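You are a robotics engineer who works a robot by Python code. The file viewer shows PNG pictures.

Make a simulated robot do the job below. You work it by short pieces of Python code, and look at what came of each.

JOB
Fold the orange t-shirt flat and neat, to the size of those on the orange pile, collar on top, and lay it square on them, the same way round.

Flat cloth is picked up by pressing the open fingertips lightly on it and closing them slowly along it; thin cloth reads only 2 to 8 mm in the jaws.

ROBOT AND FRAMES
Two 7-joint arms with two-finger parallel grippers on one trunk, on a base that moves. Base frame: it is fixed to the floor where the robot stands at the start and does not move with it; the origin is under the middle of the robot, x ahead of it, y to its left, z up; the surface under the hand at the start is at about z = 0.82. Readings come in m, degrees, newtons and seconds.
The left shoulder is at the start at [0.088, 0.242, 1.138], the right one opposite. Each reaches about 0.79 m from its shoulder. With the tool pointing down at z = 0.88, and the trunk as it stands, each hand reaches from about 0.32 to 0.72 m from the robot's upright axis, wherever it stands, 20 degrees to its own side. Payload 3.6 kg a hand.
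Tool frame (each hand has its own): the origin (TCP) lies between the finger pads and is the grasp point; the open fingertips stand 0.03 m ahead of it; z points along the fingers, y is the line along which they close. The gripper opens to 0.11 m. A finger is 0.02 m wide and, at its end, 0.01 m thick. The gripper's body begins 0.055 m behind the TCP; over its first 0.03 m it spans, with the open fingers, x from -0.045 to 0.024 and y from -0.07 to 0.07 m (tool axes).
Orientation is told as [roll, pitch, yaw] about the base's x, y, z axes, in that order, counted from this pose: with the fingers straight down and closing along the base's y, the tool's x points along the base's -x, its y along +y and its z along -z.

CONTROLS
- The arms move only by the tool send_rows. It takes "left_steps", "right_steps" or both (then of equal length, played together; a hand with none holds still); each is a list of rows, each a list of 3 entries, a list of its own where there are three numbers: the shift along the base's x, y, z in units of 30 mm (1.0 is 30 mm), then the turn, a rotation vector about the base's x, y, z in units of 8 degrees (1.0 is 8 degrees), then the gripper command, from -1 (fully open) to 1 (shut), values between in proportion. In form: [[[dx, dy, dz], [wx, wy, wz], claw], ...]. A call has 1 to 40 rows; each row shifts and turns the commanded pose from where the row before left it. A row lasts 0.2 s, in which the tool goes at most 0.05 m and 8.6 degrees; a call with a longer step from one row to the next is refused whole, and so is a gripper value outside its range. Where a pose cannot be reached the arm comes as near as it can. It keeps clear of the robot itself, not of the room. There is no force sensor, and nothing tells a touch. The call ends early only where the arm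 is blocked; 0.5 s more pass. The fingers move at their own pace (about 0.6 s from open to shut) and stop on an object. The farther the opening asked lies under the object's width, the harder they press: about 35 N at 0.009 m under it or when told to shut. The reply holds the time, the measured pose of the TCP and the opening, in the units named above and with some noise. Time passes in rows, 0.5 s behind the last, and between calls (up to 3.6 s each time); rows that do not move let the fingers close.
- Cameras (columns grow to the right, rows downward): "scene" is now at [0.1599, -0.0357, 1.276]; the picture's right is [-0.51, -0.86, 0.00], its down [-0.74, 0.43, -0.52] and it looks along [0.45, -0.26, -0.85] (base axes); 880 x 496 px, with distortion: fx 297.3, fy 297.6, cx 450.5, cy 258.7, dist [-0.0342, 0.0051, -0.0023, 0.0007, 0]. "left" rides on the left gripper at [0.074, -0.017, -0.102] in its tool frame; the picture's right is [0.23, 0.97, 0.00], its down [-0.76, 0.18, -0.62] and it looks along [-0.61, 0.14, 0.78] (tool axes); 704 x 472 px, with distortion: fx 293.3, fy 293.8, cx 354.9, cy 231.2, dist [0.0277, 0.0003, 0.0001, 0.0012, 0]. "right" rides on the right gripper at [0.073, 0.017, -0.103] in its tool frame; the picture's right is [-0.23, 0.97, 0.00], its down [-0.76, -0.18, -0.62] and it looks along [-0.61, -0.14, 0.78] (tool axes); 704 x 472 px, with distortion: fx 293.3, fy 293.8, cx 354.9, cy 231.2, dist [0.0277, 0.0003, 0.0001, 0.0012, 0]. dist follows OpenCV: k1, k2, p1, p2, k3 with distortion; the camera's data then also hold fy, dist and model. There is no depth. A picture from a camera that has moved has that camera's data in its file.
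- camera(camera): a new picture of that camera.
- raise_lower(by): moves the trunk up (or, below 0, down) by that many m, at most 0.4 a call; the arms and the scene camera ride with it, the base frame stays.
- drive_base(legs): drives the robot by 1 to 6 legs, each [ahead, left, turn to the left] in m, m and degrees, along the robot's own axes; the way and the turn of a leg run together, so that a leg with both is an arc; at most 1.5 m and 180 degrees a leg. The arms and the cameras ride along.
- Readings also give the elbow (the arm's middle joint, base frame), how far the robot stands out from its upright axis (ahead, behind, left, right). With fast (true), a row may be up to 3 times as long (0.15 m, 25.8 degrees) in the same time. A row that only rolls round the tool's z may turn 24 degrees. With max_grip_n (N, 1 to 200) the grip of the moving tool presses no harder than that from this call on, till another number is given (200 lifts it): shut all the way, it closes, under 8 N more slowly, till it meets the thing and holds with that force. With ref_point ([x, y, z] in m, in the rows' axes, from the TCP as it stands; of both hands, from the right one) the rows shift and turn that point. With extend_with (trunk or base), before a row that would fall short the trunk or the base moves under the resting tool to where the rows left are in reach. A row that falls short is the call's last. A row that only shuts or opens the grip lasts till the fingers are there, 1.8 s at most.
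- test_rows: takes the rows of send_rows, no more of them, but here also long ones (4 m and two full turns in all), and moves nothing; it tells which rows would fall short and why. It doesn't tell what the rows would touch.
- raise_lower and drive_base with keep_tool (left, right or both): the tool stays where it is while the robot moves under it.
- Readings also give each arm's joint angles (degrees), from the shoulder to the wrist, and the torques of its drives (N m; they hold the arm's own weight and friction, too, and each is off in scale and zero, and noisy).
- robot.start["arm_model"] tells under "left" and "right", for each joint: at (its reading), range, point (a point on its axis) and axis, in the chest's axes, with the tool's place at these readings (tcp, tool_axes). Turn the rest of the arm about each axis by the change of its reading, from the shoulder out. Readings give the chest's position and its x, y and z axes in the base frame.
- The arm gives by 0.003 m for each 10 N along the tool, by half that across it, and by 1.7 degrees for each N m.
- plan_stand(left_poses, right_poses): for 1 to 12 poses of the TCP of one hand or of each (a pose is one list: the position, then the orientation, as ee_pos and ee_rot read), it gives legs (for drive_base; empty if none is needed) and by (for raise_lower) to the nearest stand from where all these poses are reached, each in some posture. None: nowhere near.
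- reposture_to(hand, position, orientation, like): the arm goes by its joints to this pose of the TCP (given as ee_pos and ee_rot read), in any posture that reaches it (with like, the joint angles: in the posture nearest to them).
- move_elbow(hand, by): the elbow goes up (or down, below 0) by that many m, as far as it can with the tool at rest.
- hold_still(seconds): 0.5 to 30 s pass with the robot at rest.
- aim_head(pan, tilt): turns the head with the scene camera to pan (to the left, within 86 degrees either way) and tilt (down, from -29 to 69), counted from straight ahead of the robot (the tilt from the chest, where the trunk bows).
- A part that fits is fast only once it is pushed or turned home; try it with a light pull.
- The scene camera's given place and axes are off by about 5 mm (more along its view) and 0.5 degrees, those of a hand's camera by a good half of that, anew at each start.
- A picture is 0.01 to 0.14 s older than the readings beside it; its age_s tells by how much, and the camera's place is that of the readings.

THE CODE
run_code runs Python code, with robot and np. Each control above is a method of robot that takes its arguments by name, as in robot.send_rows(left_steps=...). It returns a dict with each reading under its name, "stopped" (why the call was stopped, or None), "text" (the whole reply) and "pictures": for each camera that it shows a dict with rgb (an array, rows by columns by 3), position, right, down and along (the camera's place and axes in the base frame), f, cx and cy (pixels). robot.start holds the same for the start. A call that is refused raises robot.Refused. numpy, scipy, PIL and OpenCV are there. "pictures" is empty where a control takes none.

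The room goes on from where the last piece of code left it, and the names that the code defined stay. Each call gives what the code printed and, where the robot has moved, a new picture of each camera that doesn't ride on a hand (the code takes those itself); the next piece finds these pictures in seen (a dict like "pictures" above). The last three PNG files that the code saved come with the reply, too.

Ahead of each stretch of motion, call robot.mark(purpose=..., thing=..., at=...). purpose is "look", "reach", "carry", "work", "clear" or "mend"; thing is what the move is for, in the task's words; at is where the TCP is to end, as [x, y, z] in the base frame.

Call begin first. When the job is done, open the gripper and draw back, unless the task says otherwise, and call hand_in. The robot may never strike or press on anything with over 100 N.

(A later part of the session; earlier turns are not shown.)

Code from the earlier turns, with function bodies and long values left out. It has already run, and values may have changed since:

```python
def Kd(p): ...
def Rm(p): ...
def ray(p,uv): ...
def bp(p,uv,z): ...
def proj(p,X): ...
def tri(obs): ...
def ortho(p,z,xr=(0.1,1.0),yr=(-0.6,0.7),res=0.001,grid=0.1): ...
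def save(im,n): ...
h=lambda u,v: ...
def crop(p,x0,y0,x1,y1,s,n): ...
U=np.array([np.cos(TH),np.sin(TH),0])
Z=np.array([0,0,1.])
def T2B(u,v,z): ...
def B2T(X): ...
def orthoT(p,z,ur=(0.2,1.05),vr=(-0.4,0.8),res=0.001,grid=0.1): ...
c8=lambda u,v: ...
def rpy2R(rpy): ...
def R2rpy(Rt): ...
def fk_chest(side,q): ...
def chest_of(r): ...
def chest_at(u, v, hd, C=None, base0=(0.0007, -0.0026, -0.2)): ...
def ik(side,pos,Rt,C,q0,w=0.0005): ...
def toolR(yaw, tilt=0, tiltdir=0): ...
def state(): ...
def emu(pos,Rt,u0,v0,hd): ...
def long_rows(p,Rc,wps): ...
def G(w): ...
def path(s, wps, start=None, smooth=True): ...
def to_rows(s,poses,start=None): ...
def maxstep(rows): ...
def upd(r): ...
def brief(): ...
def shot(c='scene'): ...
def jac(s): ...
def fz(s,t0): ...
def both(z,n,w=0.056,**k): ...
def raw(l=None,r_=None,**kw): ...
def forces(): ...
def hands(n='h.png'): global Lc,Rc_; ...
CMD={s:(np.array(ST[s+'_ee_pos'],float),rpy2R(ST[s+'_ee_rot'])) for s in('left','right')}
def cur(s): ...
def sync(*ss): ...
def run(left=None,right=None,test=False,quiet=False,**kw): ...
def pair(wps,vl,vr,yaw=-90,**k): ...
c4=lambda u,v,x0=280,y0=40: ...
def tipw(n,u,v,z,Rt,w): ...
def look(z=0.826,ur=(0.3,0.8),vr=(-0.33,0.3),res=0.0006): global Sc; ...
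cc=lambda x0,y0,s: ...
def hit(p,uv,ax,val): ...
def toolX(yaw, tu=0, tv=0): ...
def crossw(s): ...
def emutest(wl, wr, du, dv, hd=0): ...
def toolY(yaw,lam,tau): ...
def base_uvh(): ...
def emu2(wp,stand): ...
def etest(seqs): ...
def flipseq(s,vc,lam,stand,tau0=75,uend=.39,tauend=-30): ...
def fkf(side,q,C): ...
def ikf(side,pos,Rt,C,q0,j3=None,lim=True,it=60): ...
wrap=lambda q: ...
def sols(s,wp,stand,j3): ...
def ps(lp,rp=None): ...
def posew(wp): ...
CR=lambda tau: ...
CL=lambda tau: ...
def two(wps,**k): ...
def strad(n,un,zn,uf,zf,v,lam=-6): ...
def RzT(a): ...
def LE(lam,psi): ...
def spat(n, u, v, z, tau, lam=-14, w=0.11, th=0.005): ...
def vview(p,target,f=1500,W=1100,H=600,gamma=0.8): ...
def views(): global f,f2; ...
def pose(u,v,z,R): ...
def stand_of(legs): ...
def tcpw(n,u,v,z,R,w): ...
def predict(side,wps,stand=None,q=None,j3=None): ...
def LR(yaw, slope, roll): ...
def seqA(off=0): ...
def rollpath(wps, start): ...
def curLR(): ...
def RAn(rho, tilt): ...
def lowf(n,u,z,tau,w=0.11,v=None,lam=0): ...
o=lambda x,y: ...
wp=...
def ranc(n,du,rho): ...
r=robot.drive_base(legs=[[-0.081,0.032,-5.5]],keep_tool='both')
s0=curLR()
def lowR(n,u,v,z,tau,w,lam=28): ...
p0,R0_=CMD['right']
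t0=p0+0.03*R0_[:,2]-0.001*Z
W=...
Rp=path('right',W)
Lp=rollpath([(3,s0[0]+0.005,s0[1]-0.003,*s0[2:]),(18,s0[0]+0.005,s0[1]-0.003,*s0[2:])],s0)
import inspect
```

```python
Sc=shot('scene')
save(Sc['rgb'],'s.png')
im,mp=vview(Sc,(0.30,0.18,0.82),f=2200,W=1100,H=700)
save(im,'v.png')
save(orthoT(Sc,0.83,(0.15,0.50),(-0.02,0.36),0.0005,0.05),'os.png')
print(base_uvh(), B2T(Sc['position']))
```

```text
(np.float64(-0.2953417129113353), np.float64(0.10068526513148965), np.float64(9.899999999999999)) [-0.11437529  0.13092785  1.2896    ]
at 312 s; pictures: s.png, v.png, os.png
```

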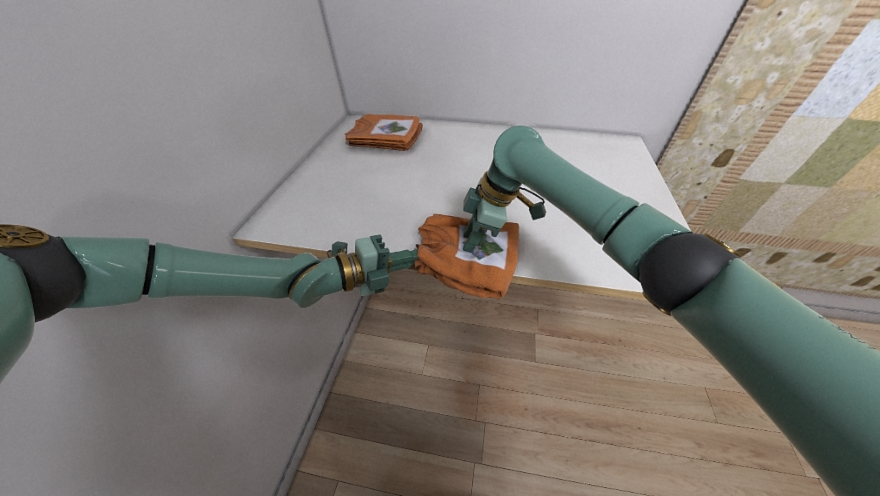

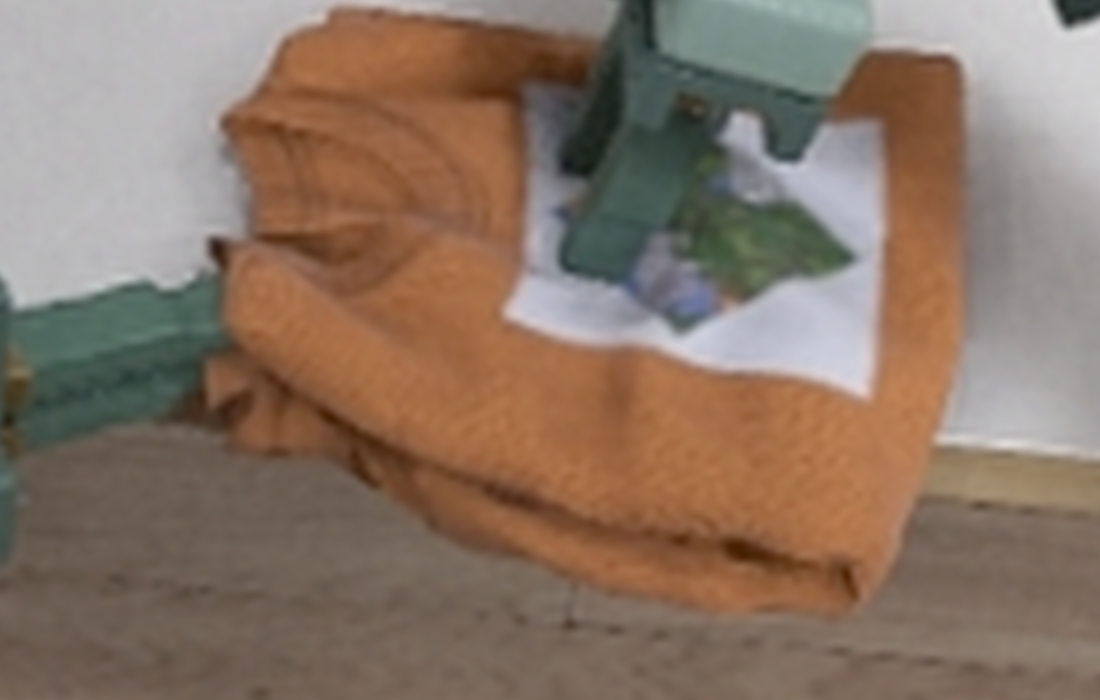

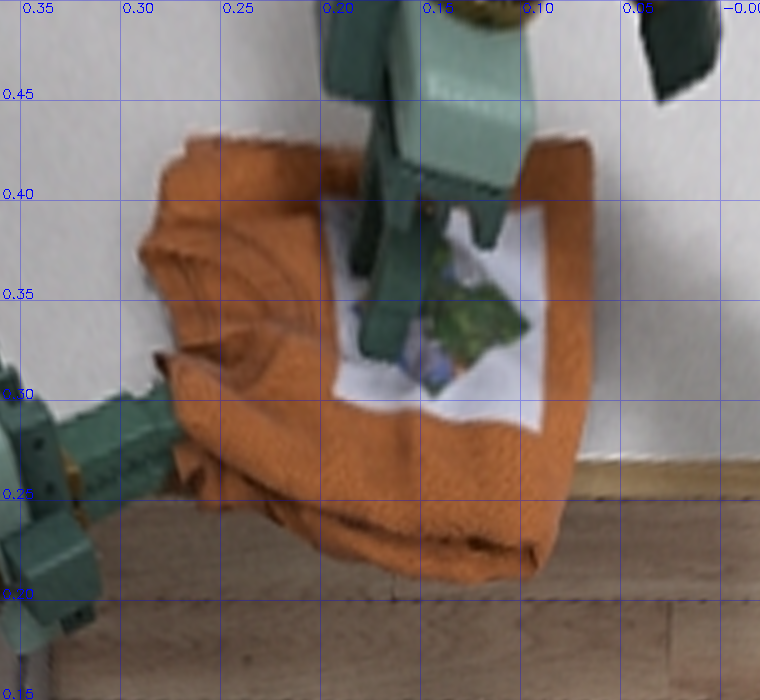

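```python
W=[ranc(3,0.011,4), tipw(6,0.343,0.165,0.890,toolY(-270,22,9),0.04), tipw(12,0.255,0.155,0.905,toolY(-270,25,44),0.07), tipw(16,0.195,0.15,0.875,toolY(-270,27,66),0.085), lowR(21,0.195,0.15,0.785,84,0.09), lowR(22,0.200,0.153,0.783,86,0.09)]
Rp=path('right',W)
s0=curLR();print(np.round(s0,3))
Lp=rollpath([(3,s0[0]+0.005,s0[1]-0.003,*s0[2:]),(22,s0[0]+0.005,s0[1]-0.003,*s0[2:])],s0)
run(Lp,Rp,test=True)
for p,R,w in Rp:
    y=R[:,1]*np.sign(R[2,1]) if abs(R[2,1])>0.05 else R[:,1]
    print(B2T(p+0.03*R[:,2]-y*(w/2+0.01)).round(3),B2T(p+0.03*R[:,2]+y*(w/2+0.01)).round(3),round(w,3))
```

```text
[  0.286   0.261   0.84  -50.528  13.979  93.195   0.   ]
{'left_steps': (0.0028, 0.0), 'right_steps': (0.0262, 7.24)} every row is in reach
[0.37  0.17  0.836] [0.321 0.164 0.836] 0.03
[0.376 0.171 0.836] [0.326 0.164 0.836] 0.03
[0.378 0.172 0.835] [0.329 0.163 0.835] 0.03
[0.327 0.164 0.847] [0.38  0.17  0.851] 0.033
[0.321 0.165 0.871] [0.377 0.168 0.878] 0.037
[0.313 0.165 0.885] [0.373 0.165 0.895] 0.04
[0.304 0.163 0.884] [0.367 0.164 0.902] 0.045
[0.29  0.162 0.883] [0.355 0.162 0.909] 0.05
[0.273 0.16  0.881] [0.34  0.16  0.916] 0.055
[0.255 0.158 0.879] [0.322 0.158 0.922] 0.06
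[0.237 0.156 0.877] [0.305 0.157 0.929] 0.065
[0.223 0.155 0.874] [0.287 0.155 0.936] 0.07
[0.206 0.153 0.867] [0.268 0.153 0.938] 0.074
[0.189 0.152 0.855] [0.245 0.152 0.935] 0.078
[0.176 0.15  0.84 ] [0.226 0.15  0.929] 0.081
[0.174 0.15  0.827] [0.216 0.15  0.923] 0.085
[0.177 0.15  0.815] [0.214 0.15  0.915] 0.086
[0.18  0.15  0.803] [0.213 0.15  0.904] 0.087
[0.183 0.15  0.79 ] [0.212 0.15  0.894] 0.088
[0.187 0.15  0.78 ] [0.209 0.15  0.887] 0.089
[0.194 0.15  0.775] [0.205 0.15  0.884] 0.09
[0.199 0.153 0.773] [0.207 0.153 0.883] 0.09
at 312 s; pictures: scene
```

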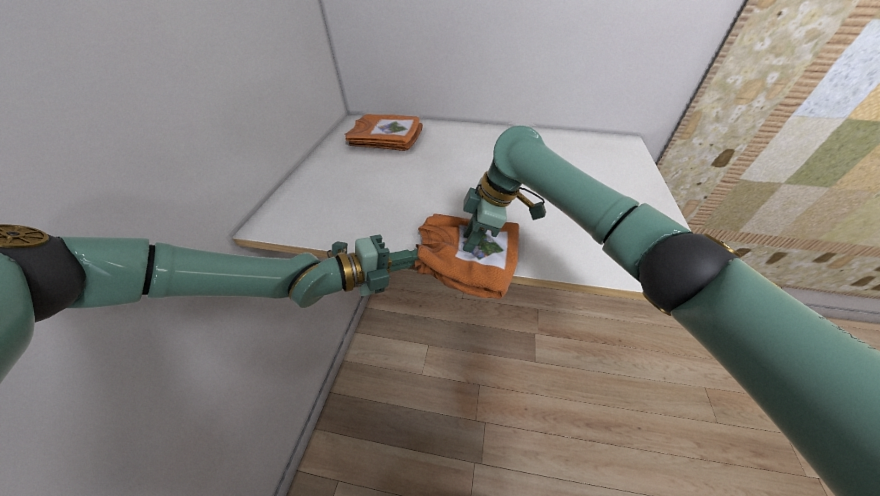

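```python
robot.mark(purpose='reach',thing='near edge of the folded orange t-shirt',at=[float(x) for x in T2B(0.25,0.175,0.825)])
run(Lp,Rp)
hands()
Sc=shot('scene')
im,mp=vview(Sc,(0.30,0.18,0.82),f=2200,W=1100,H=700)
save(im,'v.png')
```

```text
left uvz [0.2722 0.2812 0.8477] rpy [76.0, 3.0, -156.7] w 0.0025 q [92.2, 36.5, -124.6, 87.6, -98.9, -30.2, 101.9] elb [-0.018  0.562  1.081]
right uvz [0.1767 0.1394 0.83  ] rpy [-86.3, -1.9, 102.6] w 0.0902 q [48.3, 31.5, -93.7, 112.2, -30.9, -80.9, 33.7] elb [ 0.025 -0.23   0.913]
t 317.6 stopped None
at 318 s; pictures: scene, h.png, v.png
```

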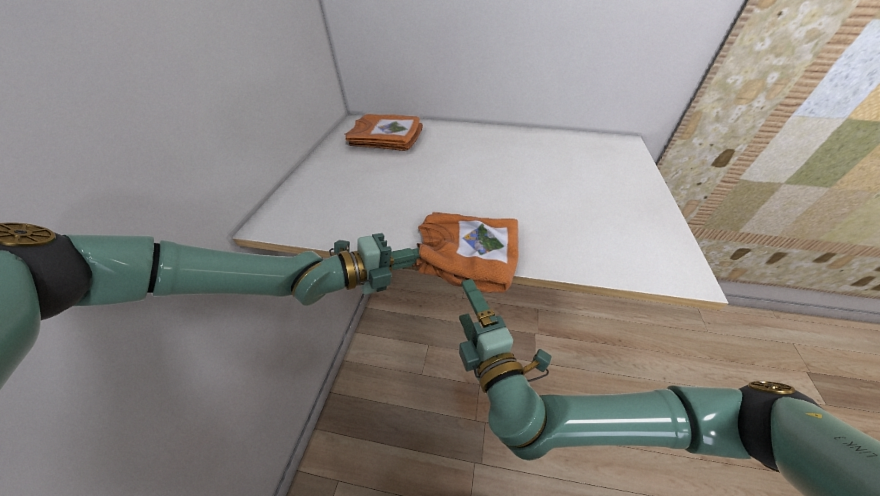

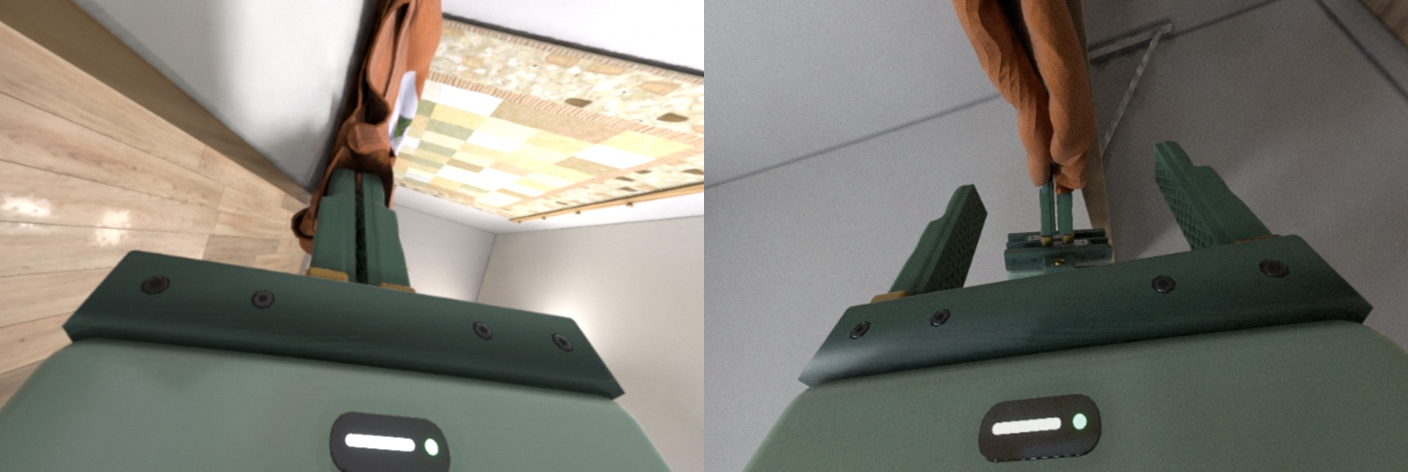

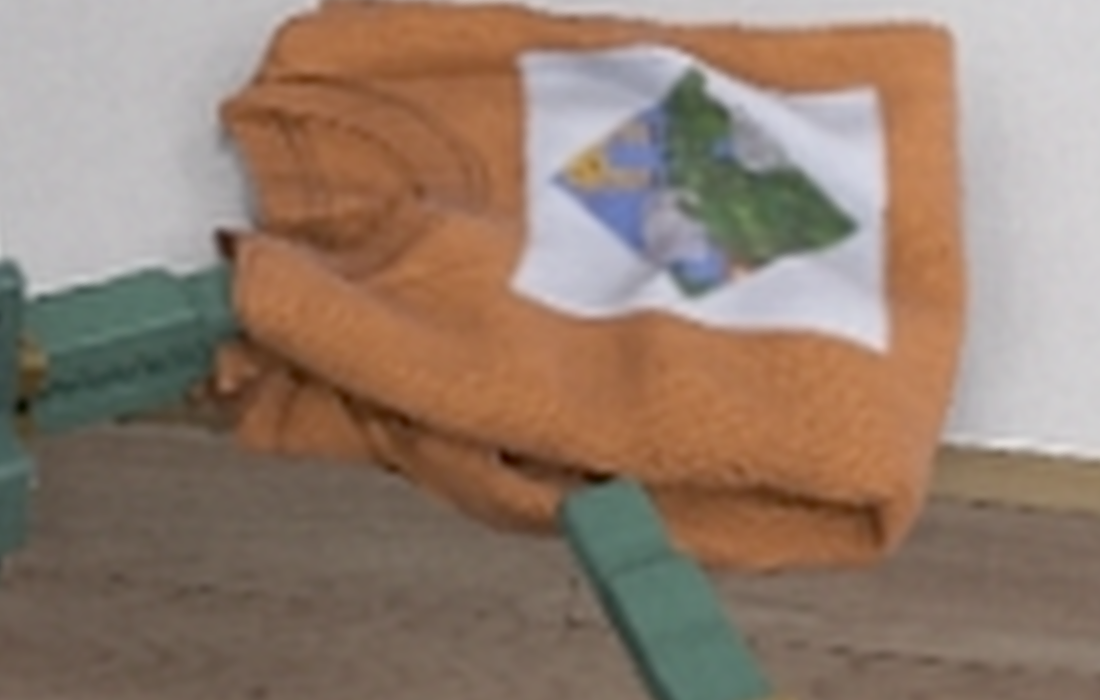

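```python
print(B2T(Rc_['position']))
im,mp=vview(Rc_,(0.25,0.19,0.825),f=800,W=1200,H=600,gamma=0.6)
save(im,'v.png')
im2,mp2=vview(Lc,(0.31,0.26,0.835),f=900,W=1200,H=600,gamma=0.7)
save(im2,'v2.png')
save(orthoT(Sc,0.83,(0.15,0.50),(-0.02,0.36),0.0005,0.05),'os.png')
```

```text
[0.11936538 0.02530684 0.8167    ]
at 318 s; pictures: v.png, v2.png, os.png
```

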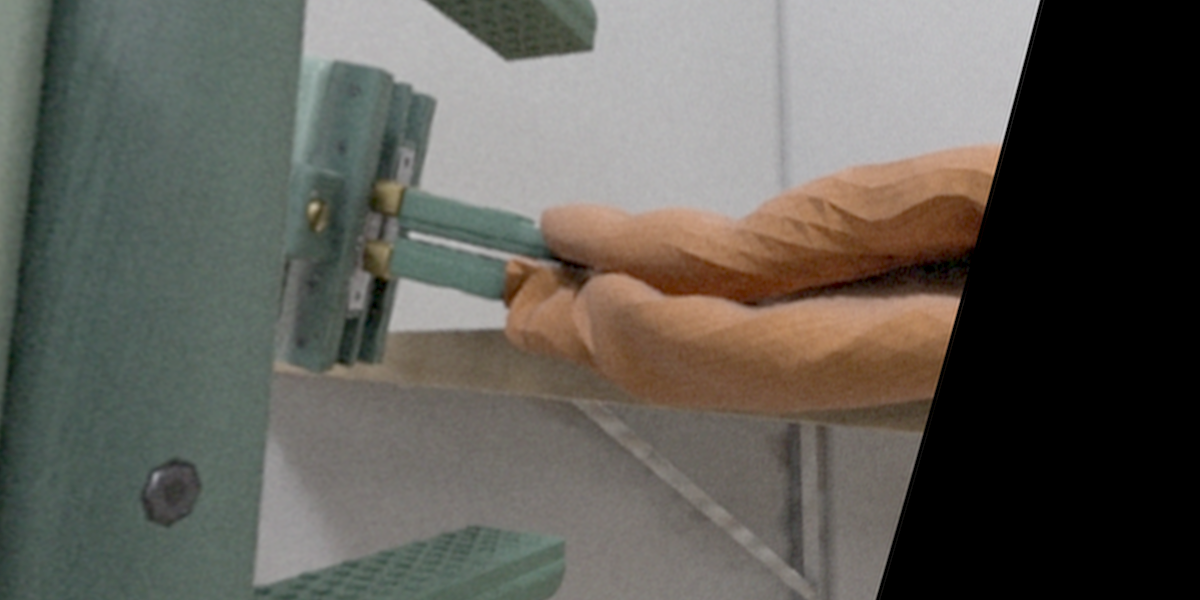

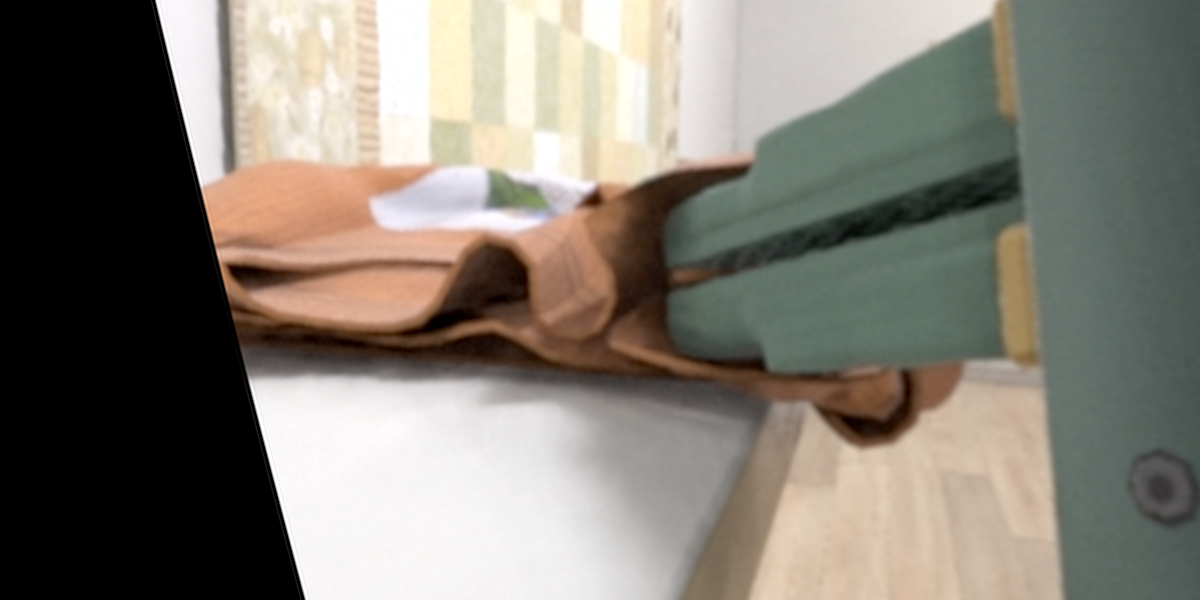

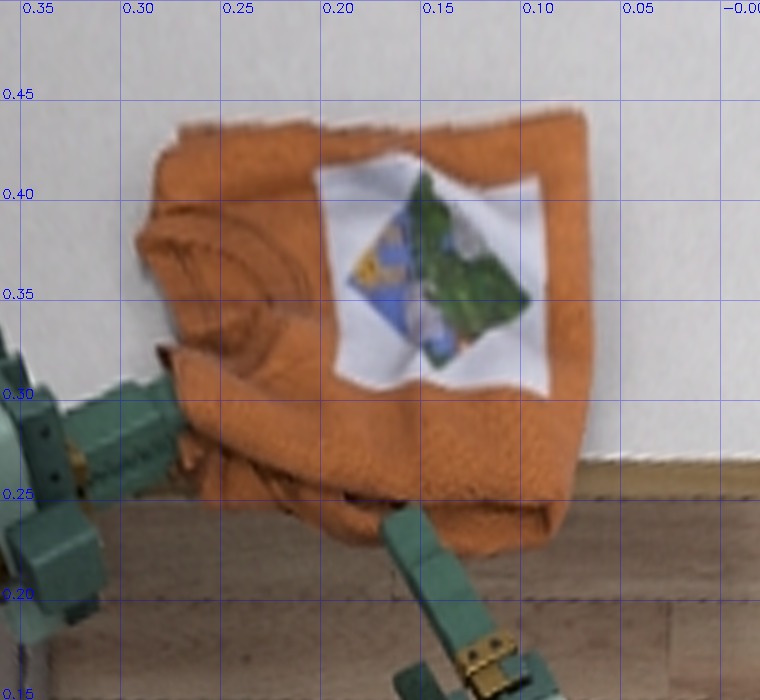

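```python
W=[lowR(4,0.250,0.181,0.791,86,0.085), lowR(7,0.267,0.190,0.812,86,0.055), lowR(9,0.269,0.191,0.817,86,0.035), lowR(13,0.269,0.191,0.818,86,0.006), lowR(14,0.269,0.191,0.818,86,0.0)]
Rp=path('right',W)
if run(None,Rp,test=True):
    run(None,Rp)
hands()
Sc=shot('scene')
im,mp=vview(Sc,(0.30,0.18,0.82),f=2200,W=1100,H=700)
save(im,'v.png')
im2,mp2=vview(Lc,(0.31,0.26,0.835),f=900,W=1200,H=600,gamma=0.7)
save(im2,'v2.png')
```

```text
{'right_steps': (0.0192, 0.0)} every row is in reach
left uvz [0.2711 0.281  0.848 ] rpy [76.0, 3.1, -156.7] w 0.0025 q [92.2, 36.7, -124.5, 87.8, -98.8, -30.1, 101.7] elb [-0.018  0.562  1.081]
right uvz [0.242  0.1769 0.8247] rpy [-87.6, -1.6, 102.4] w 0.0084 q [54.7, 23.8, -92.6, 97.2, -30.0, -73.3, 36.3] elb [ 0.053 -0.187  0.922]
t 321.0 stopped None
at 321 s; pictures: scene, h.png, v.png, v2.png
```

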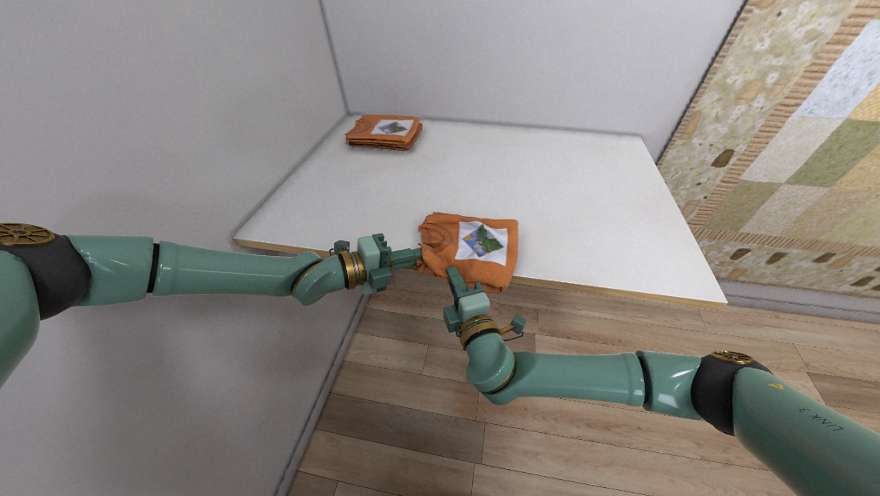

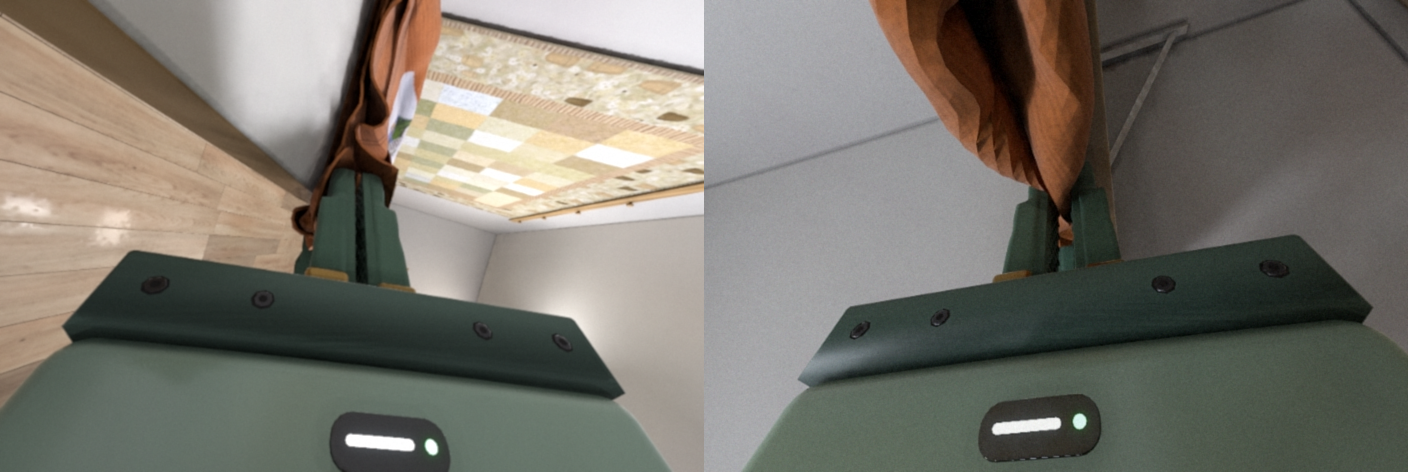

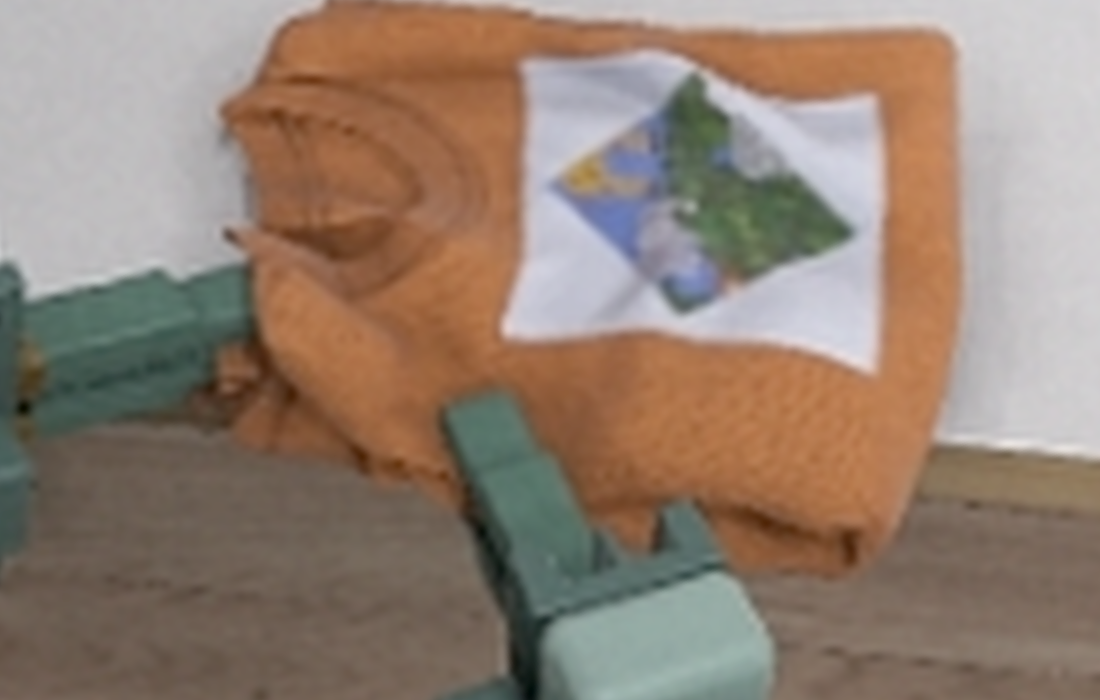

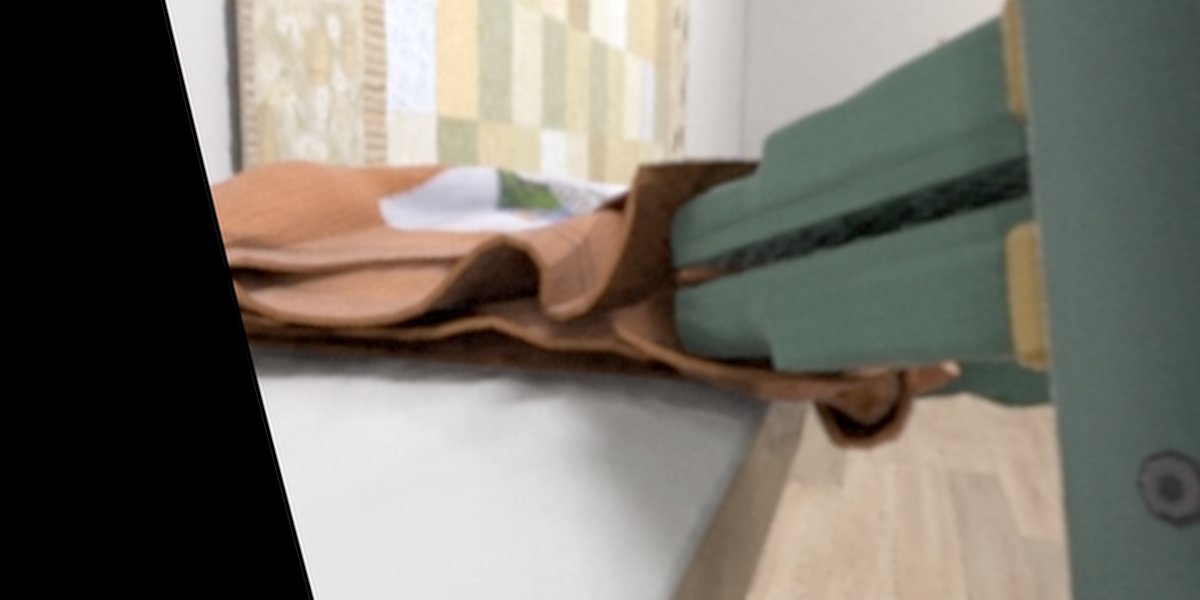

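```python
ims=[shot('left') for _ in range(4)]
Lc=dict(ims[0]);Lc['rgb']=np.mean([i['rgb'] for i in ims],0).astype(np.uint8)
im2,mp2=vview(Lc,(0.295,0.262,0.835),f=1900,W=1400,H=700,gamma=0.55)
save(im2,'v2.png')
print(B2T(Lc['position']))
for xy in [(520,400),(700,300),(1100,560)]:
    print(xy,hit(Lc,mp2(*xy),1,0.27).round(3))
```

```text
[0.26282958 0.40898027 0.8591    ]
(520, 400) [0.308 0.27  0.832]
(700, 300) [0.293 0.27  0.84 ]
(1100, 560) [0.263 0.27  0.822]
at 321 s; pictures: v2.png
```

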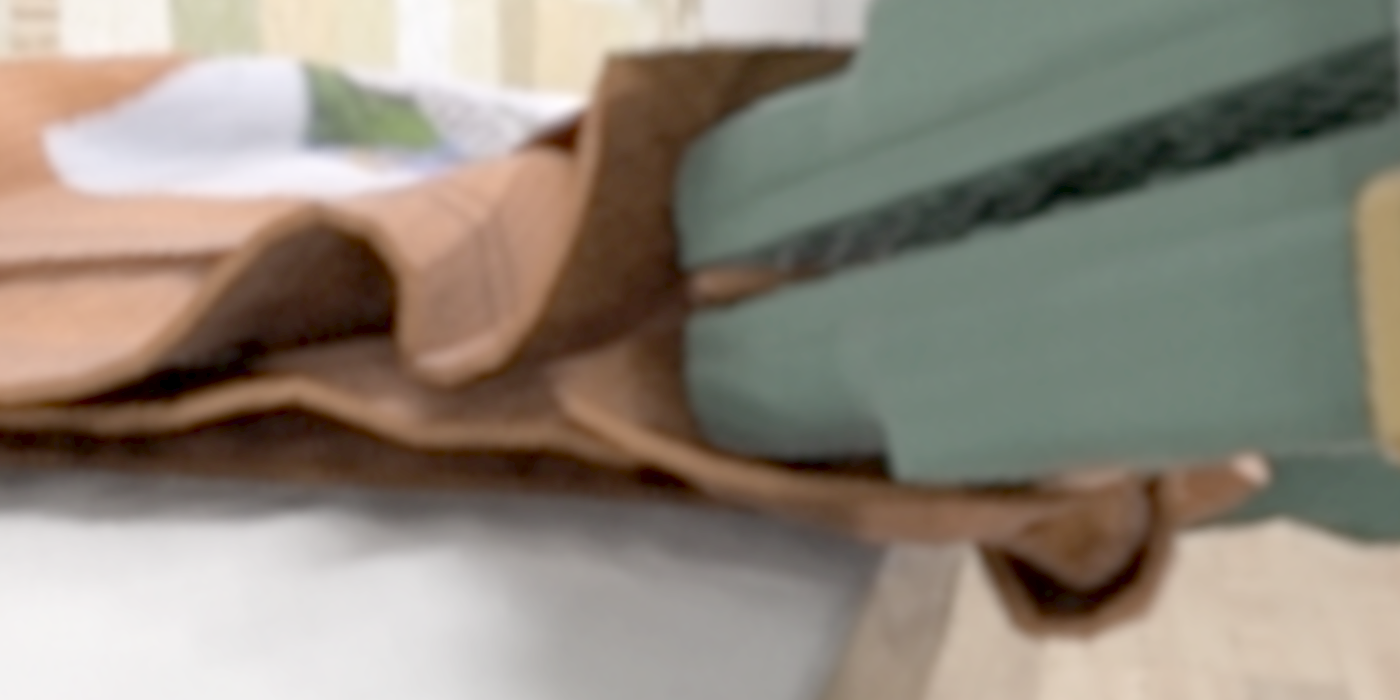

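```python
s0=curLR();print(np.round(s0,3))
robot.mark(purpose='clear',thing='side panel of the orange t-shirt',at=[float(x) for x in T2B(0.272,0.33,0.853)])
u,v,z,ya,sl,ro,_=s0
Lp=rollpath([(3,u+0.002,v,z+0.007,ya,sl,ro,0.012),(4,u+0.003,v+0.002,z+0.008,ya,sl,ro,0.012),(10,u+0.002,v+0.045,z+0.009,ya,sl,ro,0.012)],s0)
if run(Lp,None,test=True):
    run(Lp,None)
def avg(c,n=3):
    ims=[shot(c) for _ in range(n)];p=dict(ims[0]);p['rgb']=np.mean([i['rgb'] for i in ims],0).astype(np.uint8);return p
Lc=avg('left');Sc=avg('scene')
im,mp=vview(Sc,(0.30,0.18,0.82),f=2200,W=1100,H=700)
save(im,'v.png')
im2,mp2=vview(Lc,(0.32,0.27,0.835),f=1200,W=1400,H=600,gamma=0.6)
save(im2,'v2.png')
print(B2T(Lc['position']))
```

```text
[  0.291   0.258   0.84  -50.528  13.979  93.195   0.   ]
{'left_steps': (0.01, 0.0)} every row is in reach
left uvz [0.274  0.3255 0.8572] rpy [76.0, 3.1, -156.7] w 0.0122 q [95.3, 40.5, -127.4, 85.9, -108.9, -34.0, 114.8] elb [-0.031  0.579  1.094]
right uvz [0.242  0.177  0.8247] rpy [-87.5, -1.6, 102.4] w 0.0083 q [54.8, 23.9, -92.6, 97.4, -29.8, -73.4, 36.2] elb [ 0.054 -0.186  0.921]
t 323.9 stopped None
[0.26608454 0.45364844 0.8684    ]
at 324 s; pictures: scene, v.png, v2.png
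```

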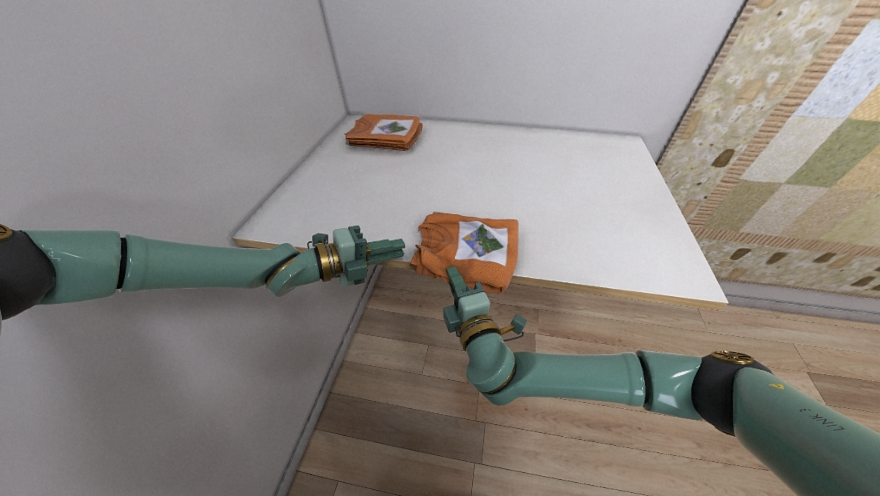

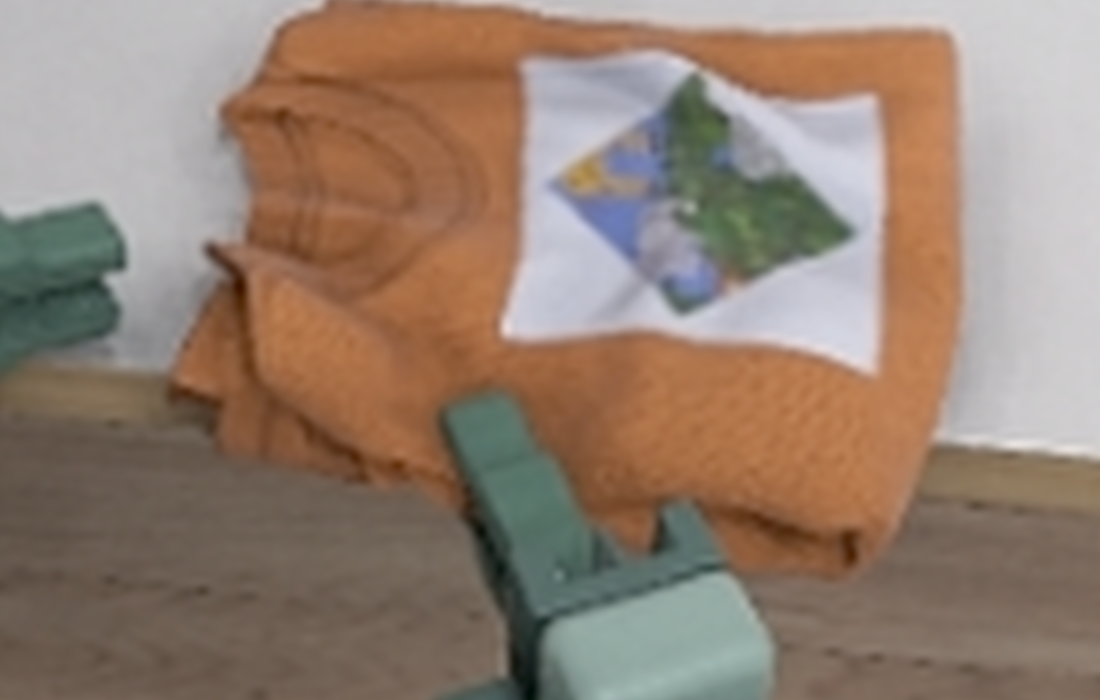

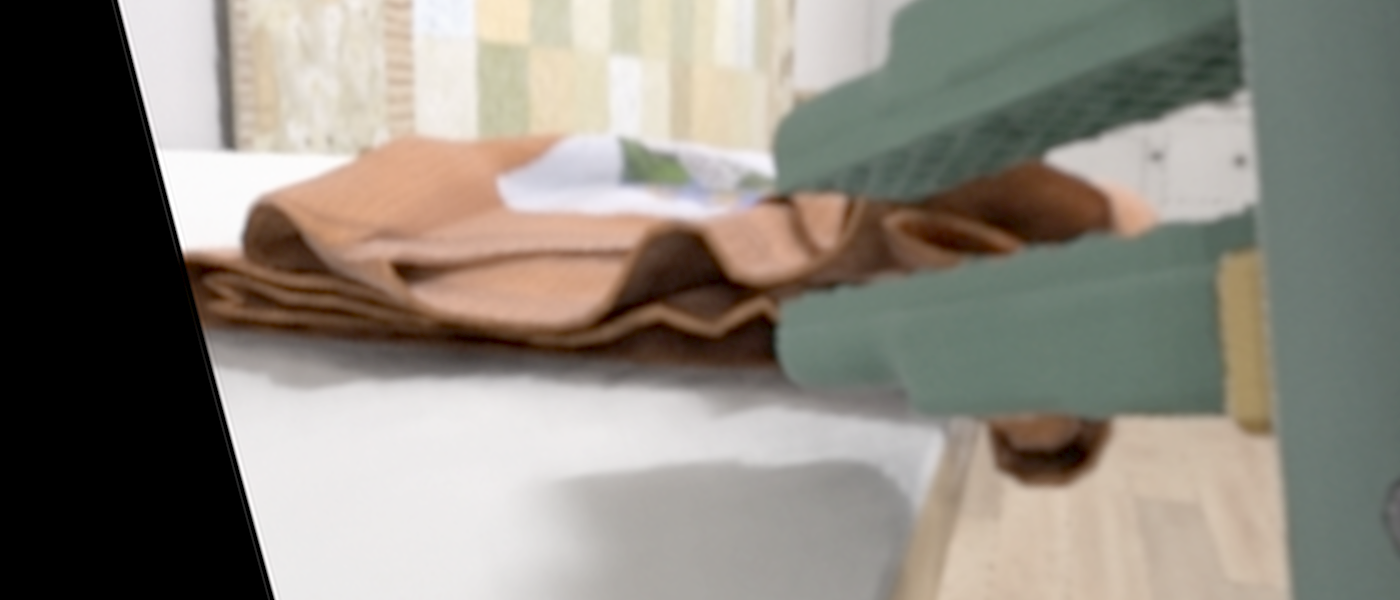

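```python
Sc=avg('scene',6);Rc_=avg('right');Lc=avg('left',4)
im,mp=vview(Sc,(0.29,0.26,0.83),f=5000,W=1000,H=800,gamma=0.7)
save(im,'v.png')
im2,mp2=vview(Lc,(0.285,0.27,0.84),f=2600,W=1400,H=700,gamma=0.5)
save(im2,'v2.png')
im3,mp3=vview(Rc_,(0.26,0.26,0.83),f=1200,W=1000,H=600,gamma=0.6)
save(im3,'v3.png')
```

```text
at 324 s; pictures: v.png, v2.png, v3.png
```

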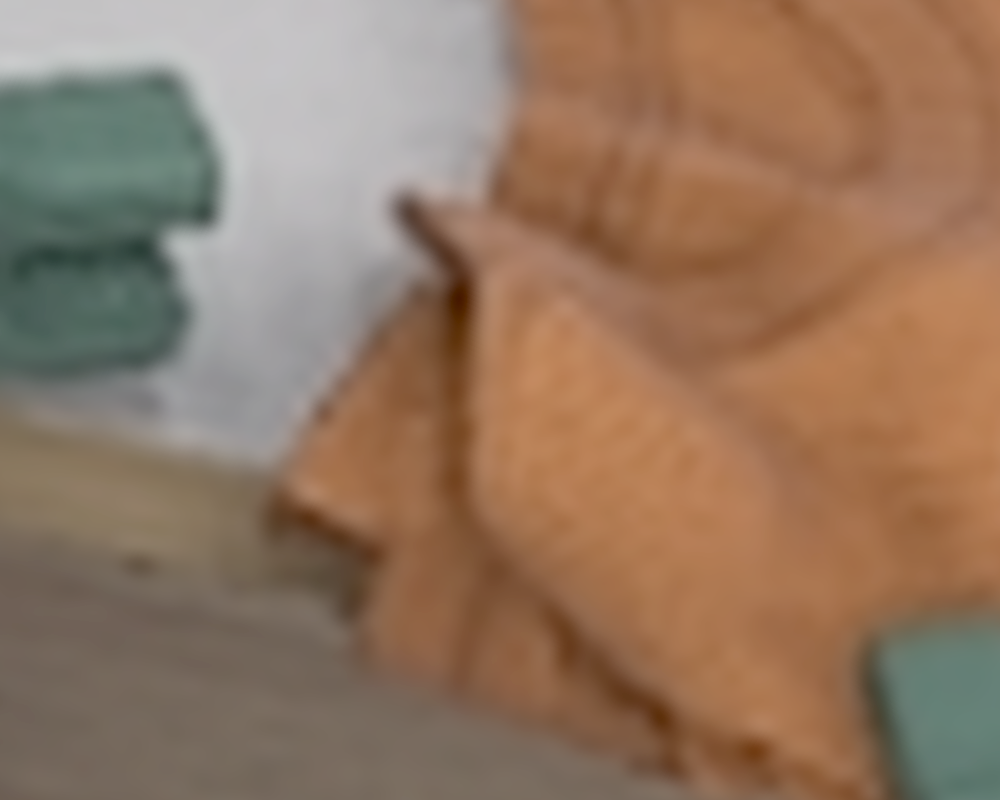

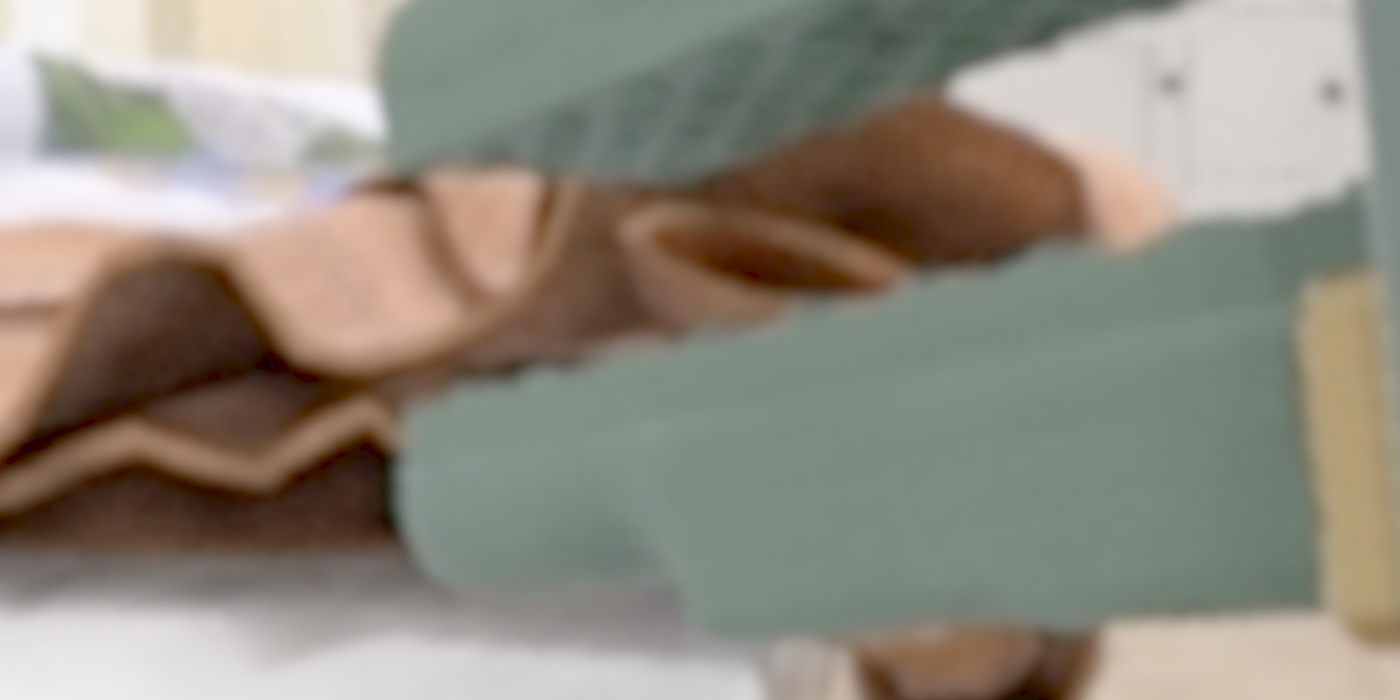

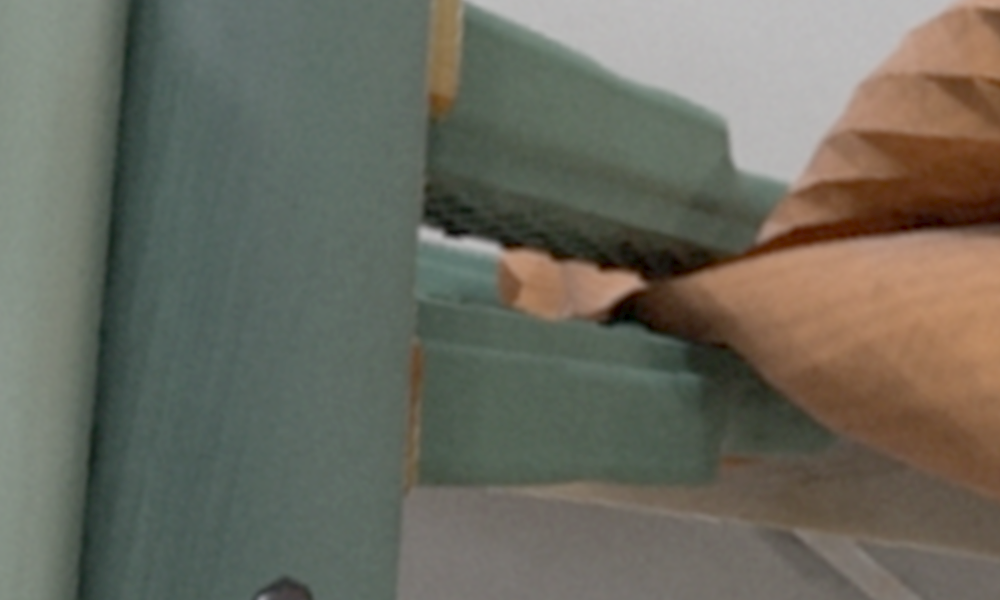

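```python
for a in [(278,497),(430,290),(405,200),(470,270),(480,510),(365,650)]:
    for b in [(620,230),(905,280),(570,185),(930,100),(1085,200),(1090,660)]:
        X,e=tri([(Sc,mp(*a)),(Lc,mp2(*b))])
        if max(e)<0.0035: print(a,b,B2T(X).round(3),e)
```

```text
(430, 290) (620, 230) [0.29  0.269 0.848] [np.float64(0.0009), np.float64(0.0009)]
(430, 290) (570, 185) [0.292 0.269 0.849] [np.float64(0.0033), np.float64(0.0033)]
(405, 200) (570, 185) [0.295 0.274 0.853] [np.float64(0.0019), np.float64(0.0019)]
(470, 270) (620, 230) [0.292 0.265 0.849] [np.float64(0.0008), np.float64(0.0008)]
(470, 270) (570, 185) [0.294 0.265 0.85 ] [np.float64(0.0016), np.float64(0.0016)]
(480, 510) (1085, 200) [0.257 0.252 0.849] [np.float64(0.0006), np.float64(0.0006)]
(365, 650) (1090, 660) [0.257 0.267 0.817] [np.float64(0.0), np.float64(0.0)]
at 324 s; pictures: none, as the robot has not moved
```

```python
def lowL(n,u,v,z,yaw,slope,w,roll=90):
    R=LR(yaw,slope,roll);y=R[:,1]*np.sign(R[2,1])
    return (n,T2B(u,v,z)+y*w/2-0.03*R[:,2],R,w)
robot.mark(purpose='mend',thing='turned-back corner of the side panel of the orange t-shirt',at=[float(x) for x in lowL(0,0.322,0.262,0.839,-50,16,0.08)[1]])
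W=[lowL(4,0.255,0.308,0.842,-50,15,0.05),lowL(7,0.236,0.285,0.839,-50,16,0.08),lowL(9,0.238,0.268,0.838,-50,16,0.08)]
Lp=path('left',W)
predict('left',W+[lowL(0,0.325,0.262,0.839,-50,16,0.08)])
if run(Lp,None,test=True):
    run(Lp,None)
Lc=avg('left');Sc=avg('scene')
im,mp=vview(Sc,(0.29,0.25,0.83),f=3500,W=1100,H=700)
save(im,'v.png')
im2,mp2=vview(Lc,(0.30,0.27,0.835),f=1400,W=1400,H=600,gamma=0.6)
save(im2,'v2.png')
print(B2T(Lc['position']))
```

```text
left [0.241 0.325 0.874] [  97.   46. -126.   96. -106.  -28.  109.] 0.0 [-0.058  0.6    1.105]
left [0.225 0.299 0.886] [  94.   48. -119.  104.  -98.  -19.   93.] 0.0 [-0.068  0.606  1.097]
left [0.227 0.282 0.885] [  91.   47. -115.  104.  -92.  -16.   85.] 0.0002 [-0.063  0.6    1.085]
left [0.314 0.276 0.886] [  98.   32. -125.   82. -107.  -26.  119.] 0.0 [-0.002  0.543  1.107]
{'left_steps': (0.0131, 1.15)} every row is in reach
left uvz [0.2258 0.2818 0.8846] rpy [74.2, -0.1, -155.2] w 0.0802 q [90.2, 48.3, -114.2, 105.1, -89.6, -15.2, 81.4] elb [-0.063  0.603  1.082]
right uvz [0.242  0.1769 0.8247] rpy [-87.5, -1.6, 102.4] w 0.0083 q [54.8, 23.9, -92.6, 97.4, -29.8, -73.4, 36.2] elb [ 0.054 -0.186  0.921]
t 326.3 stopped None
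[0.21514211 0.40964027 0.8952    ]
at 326 s; pictures: scene, v.png, v2.png
```

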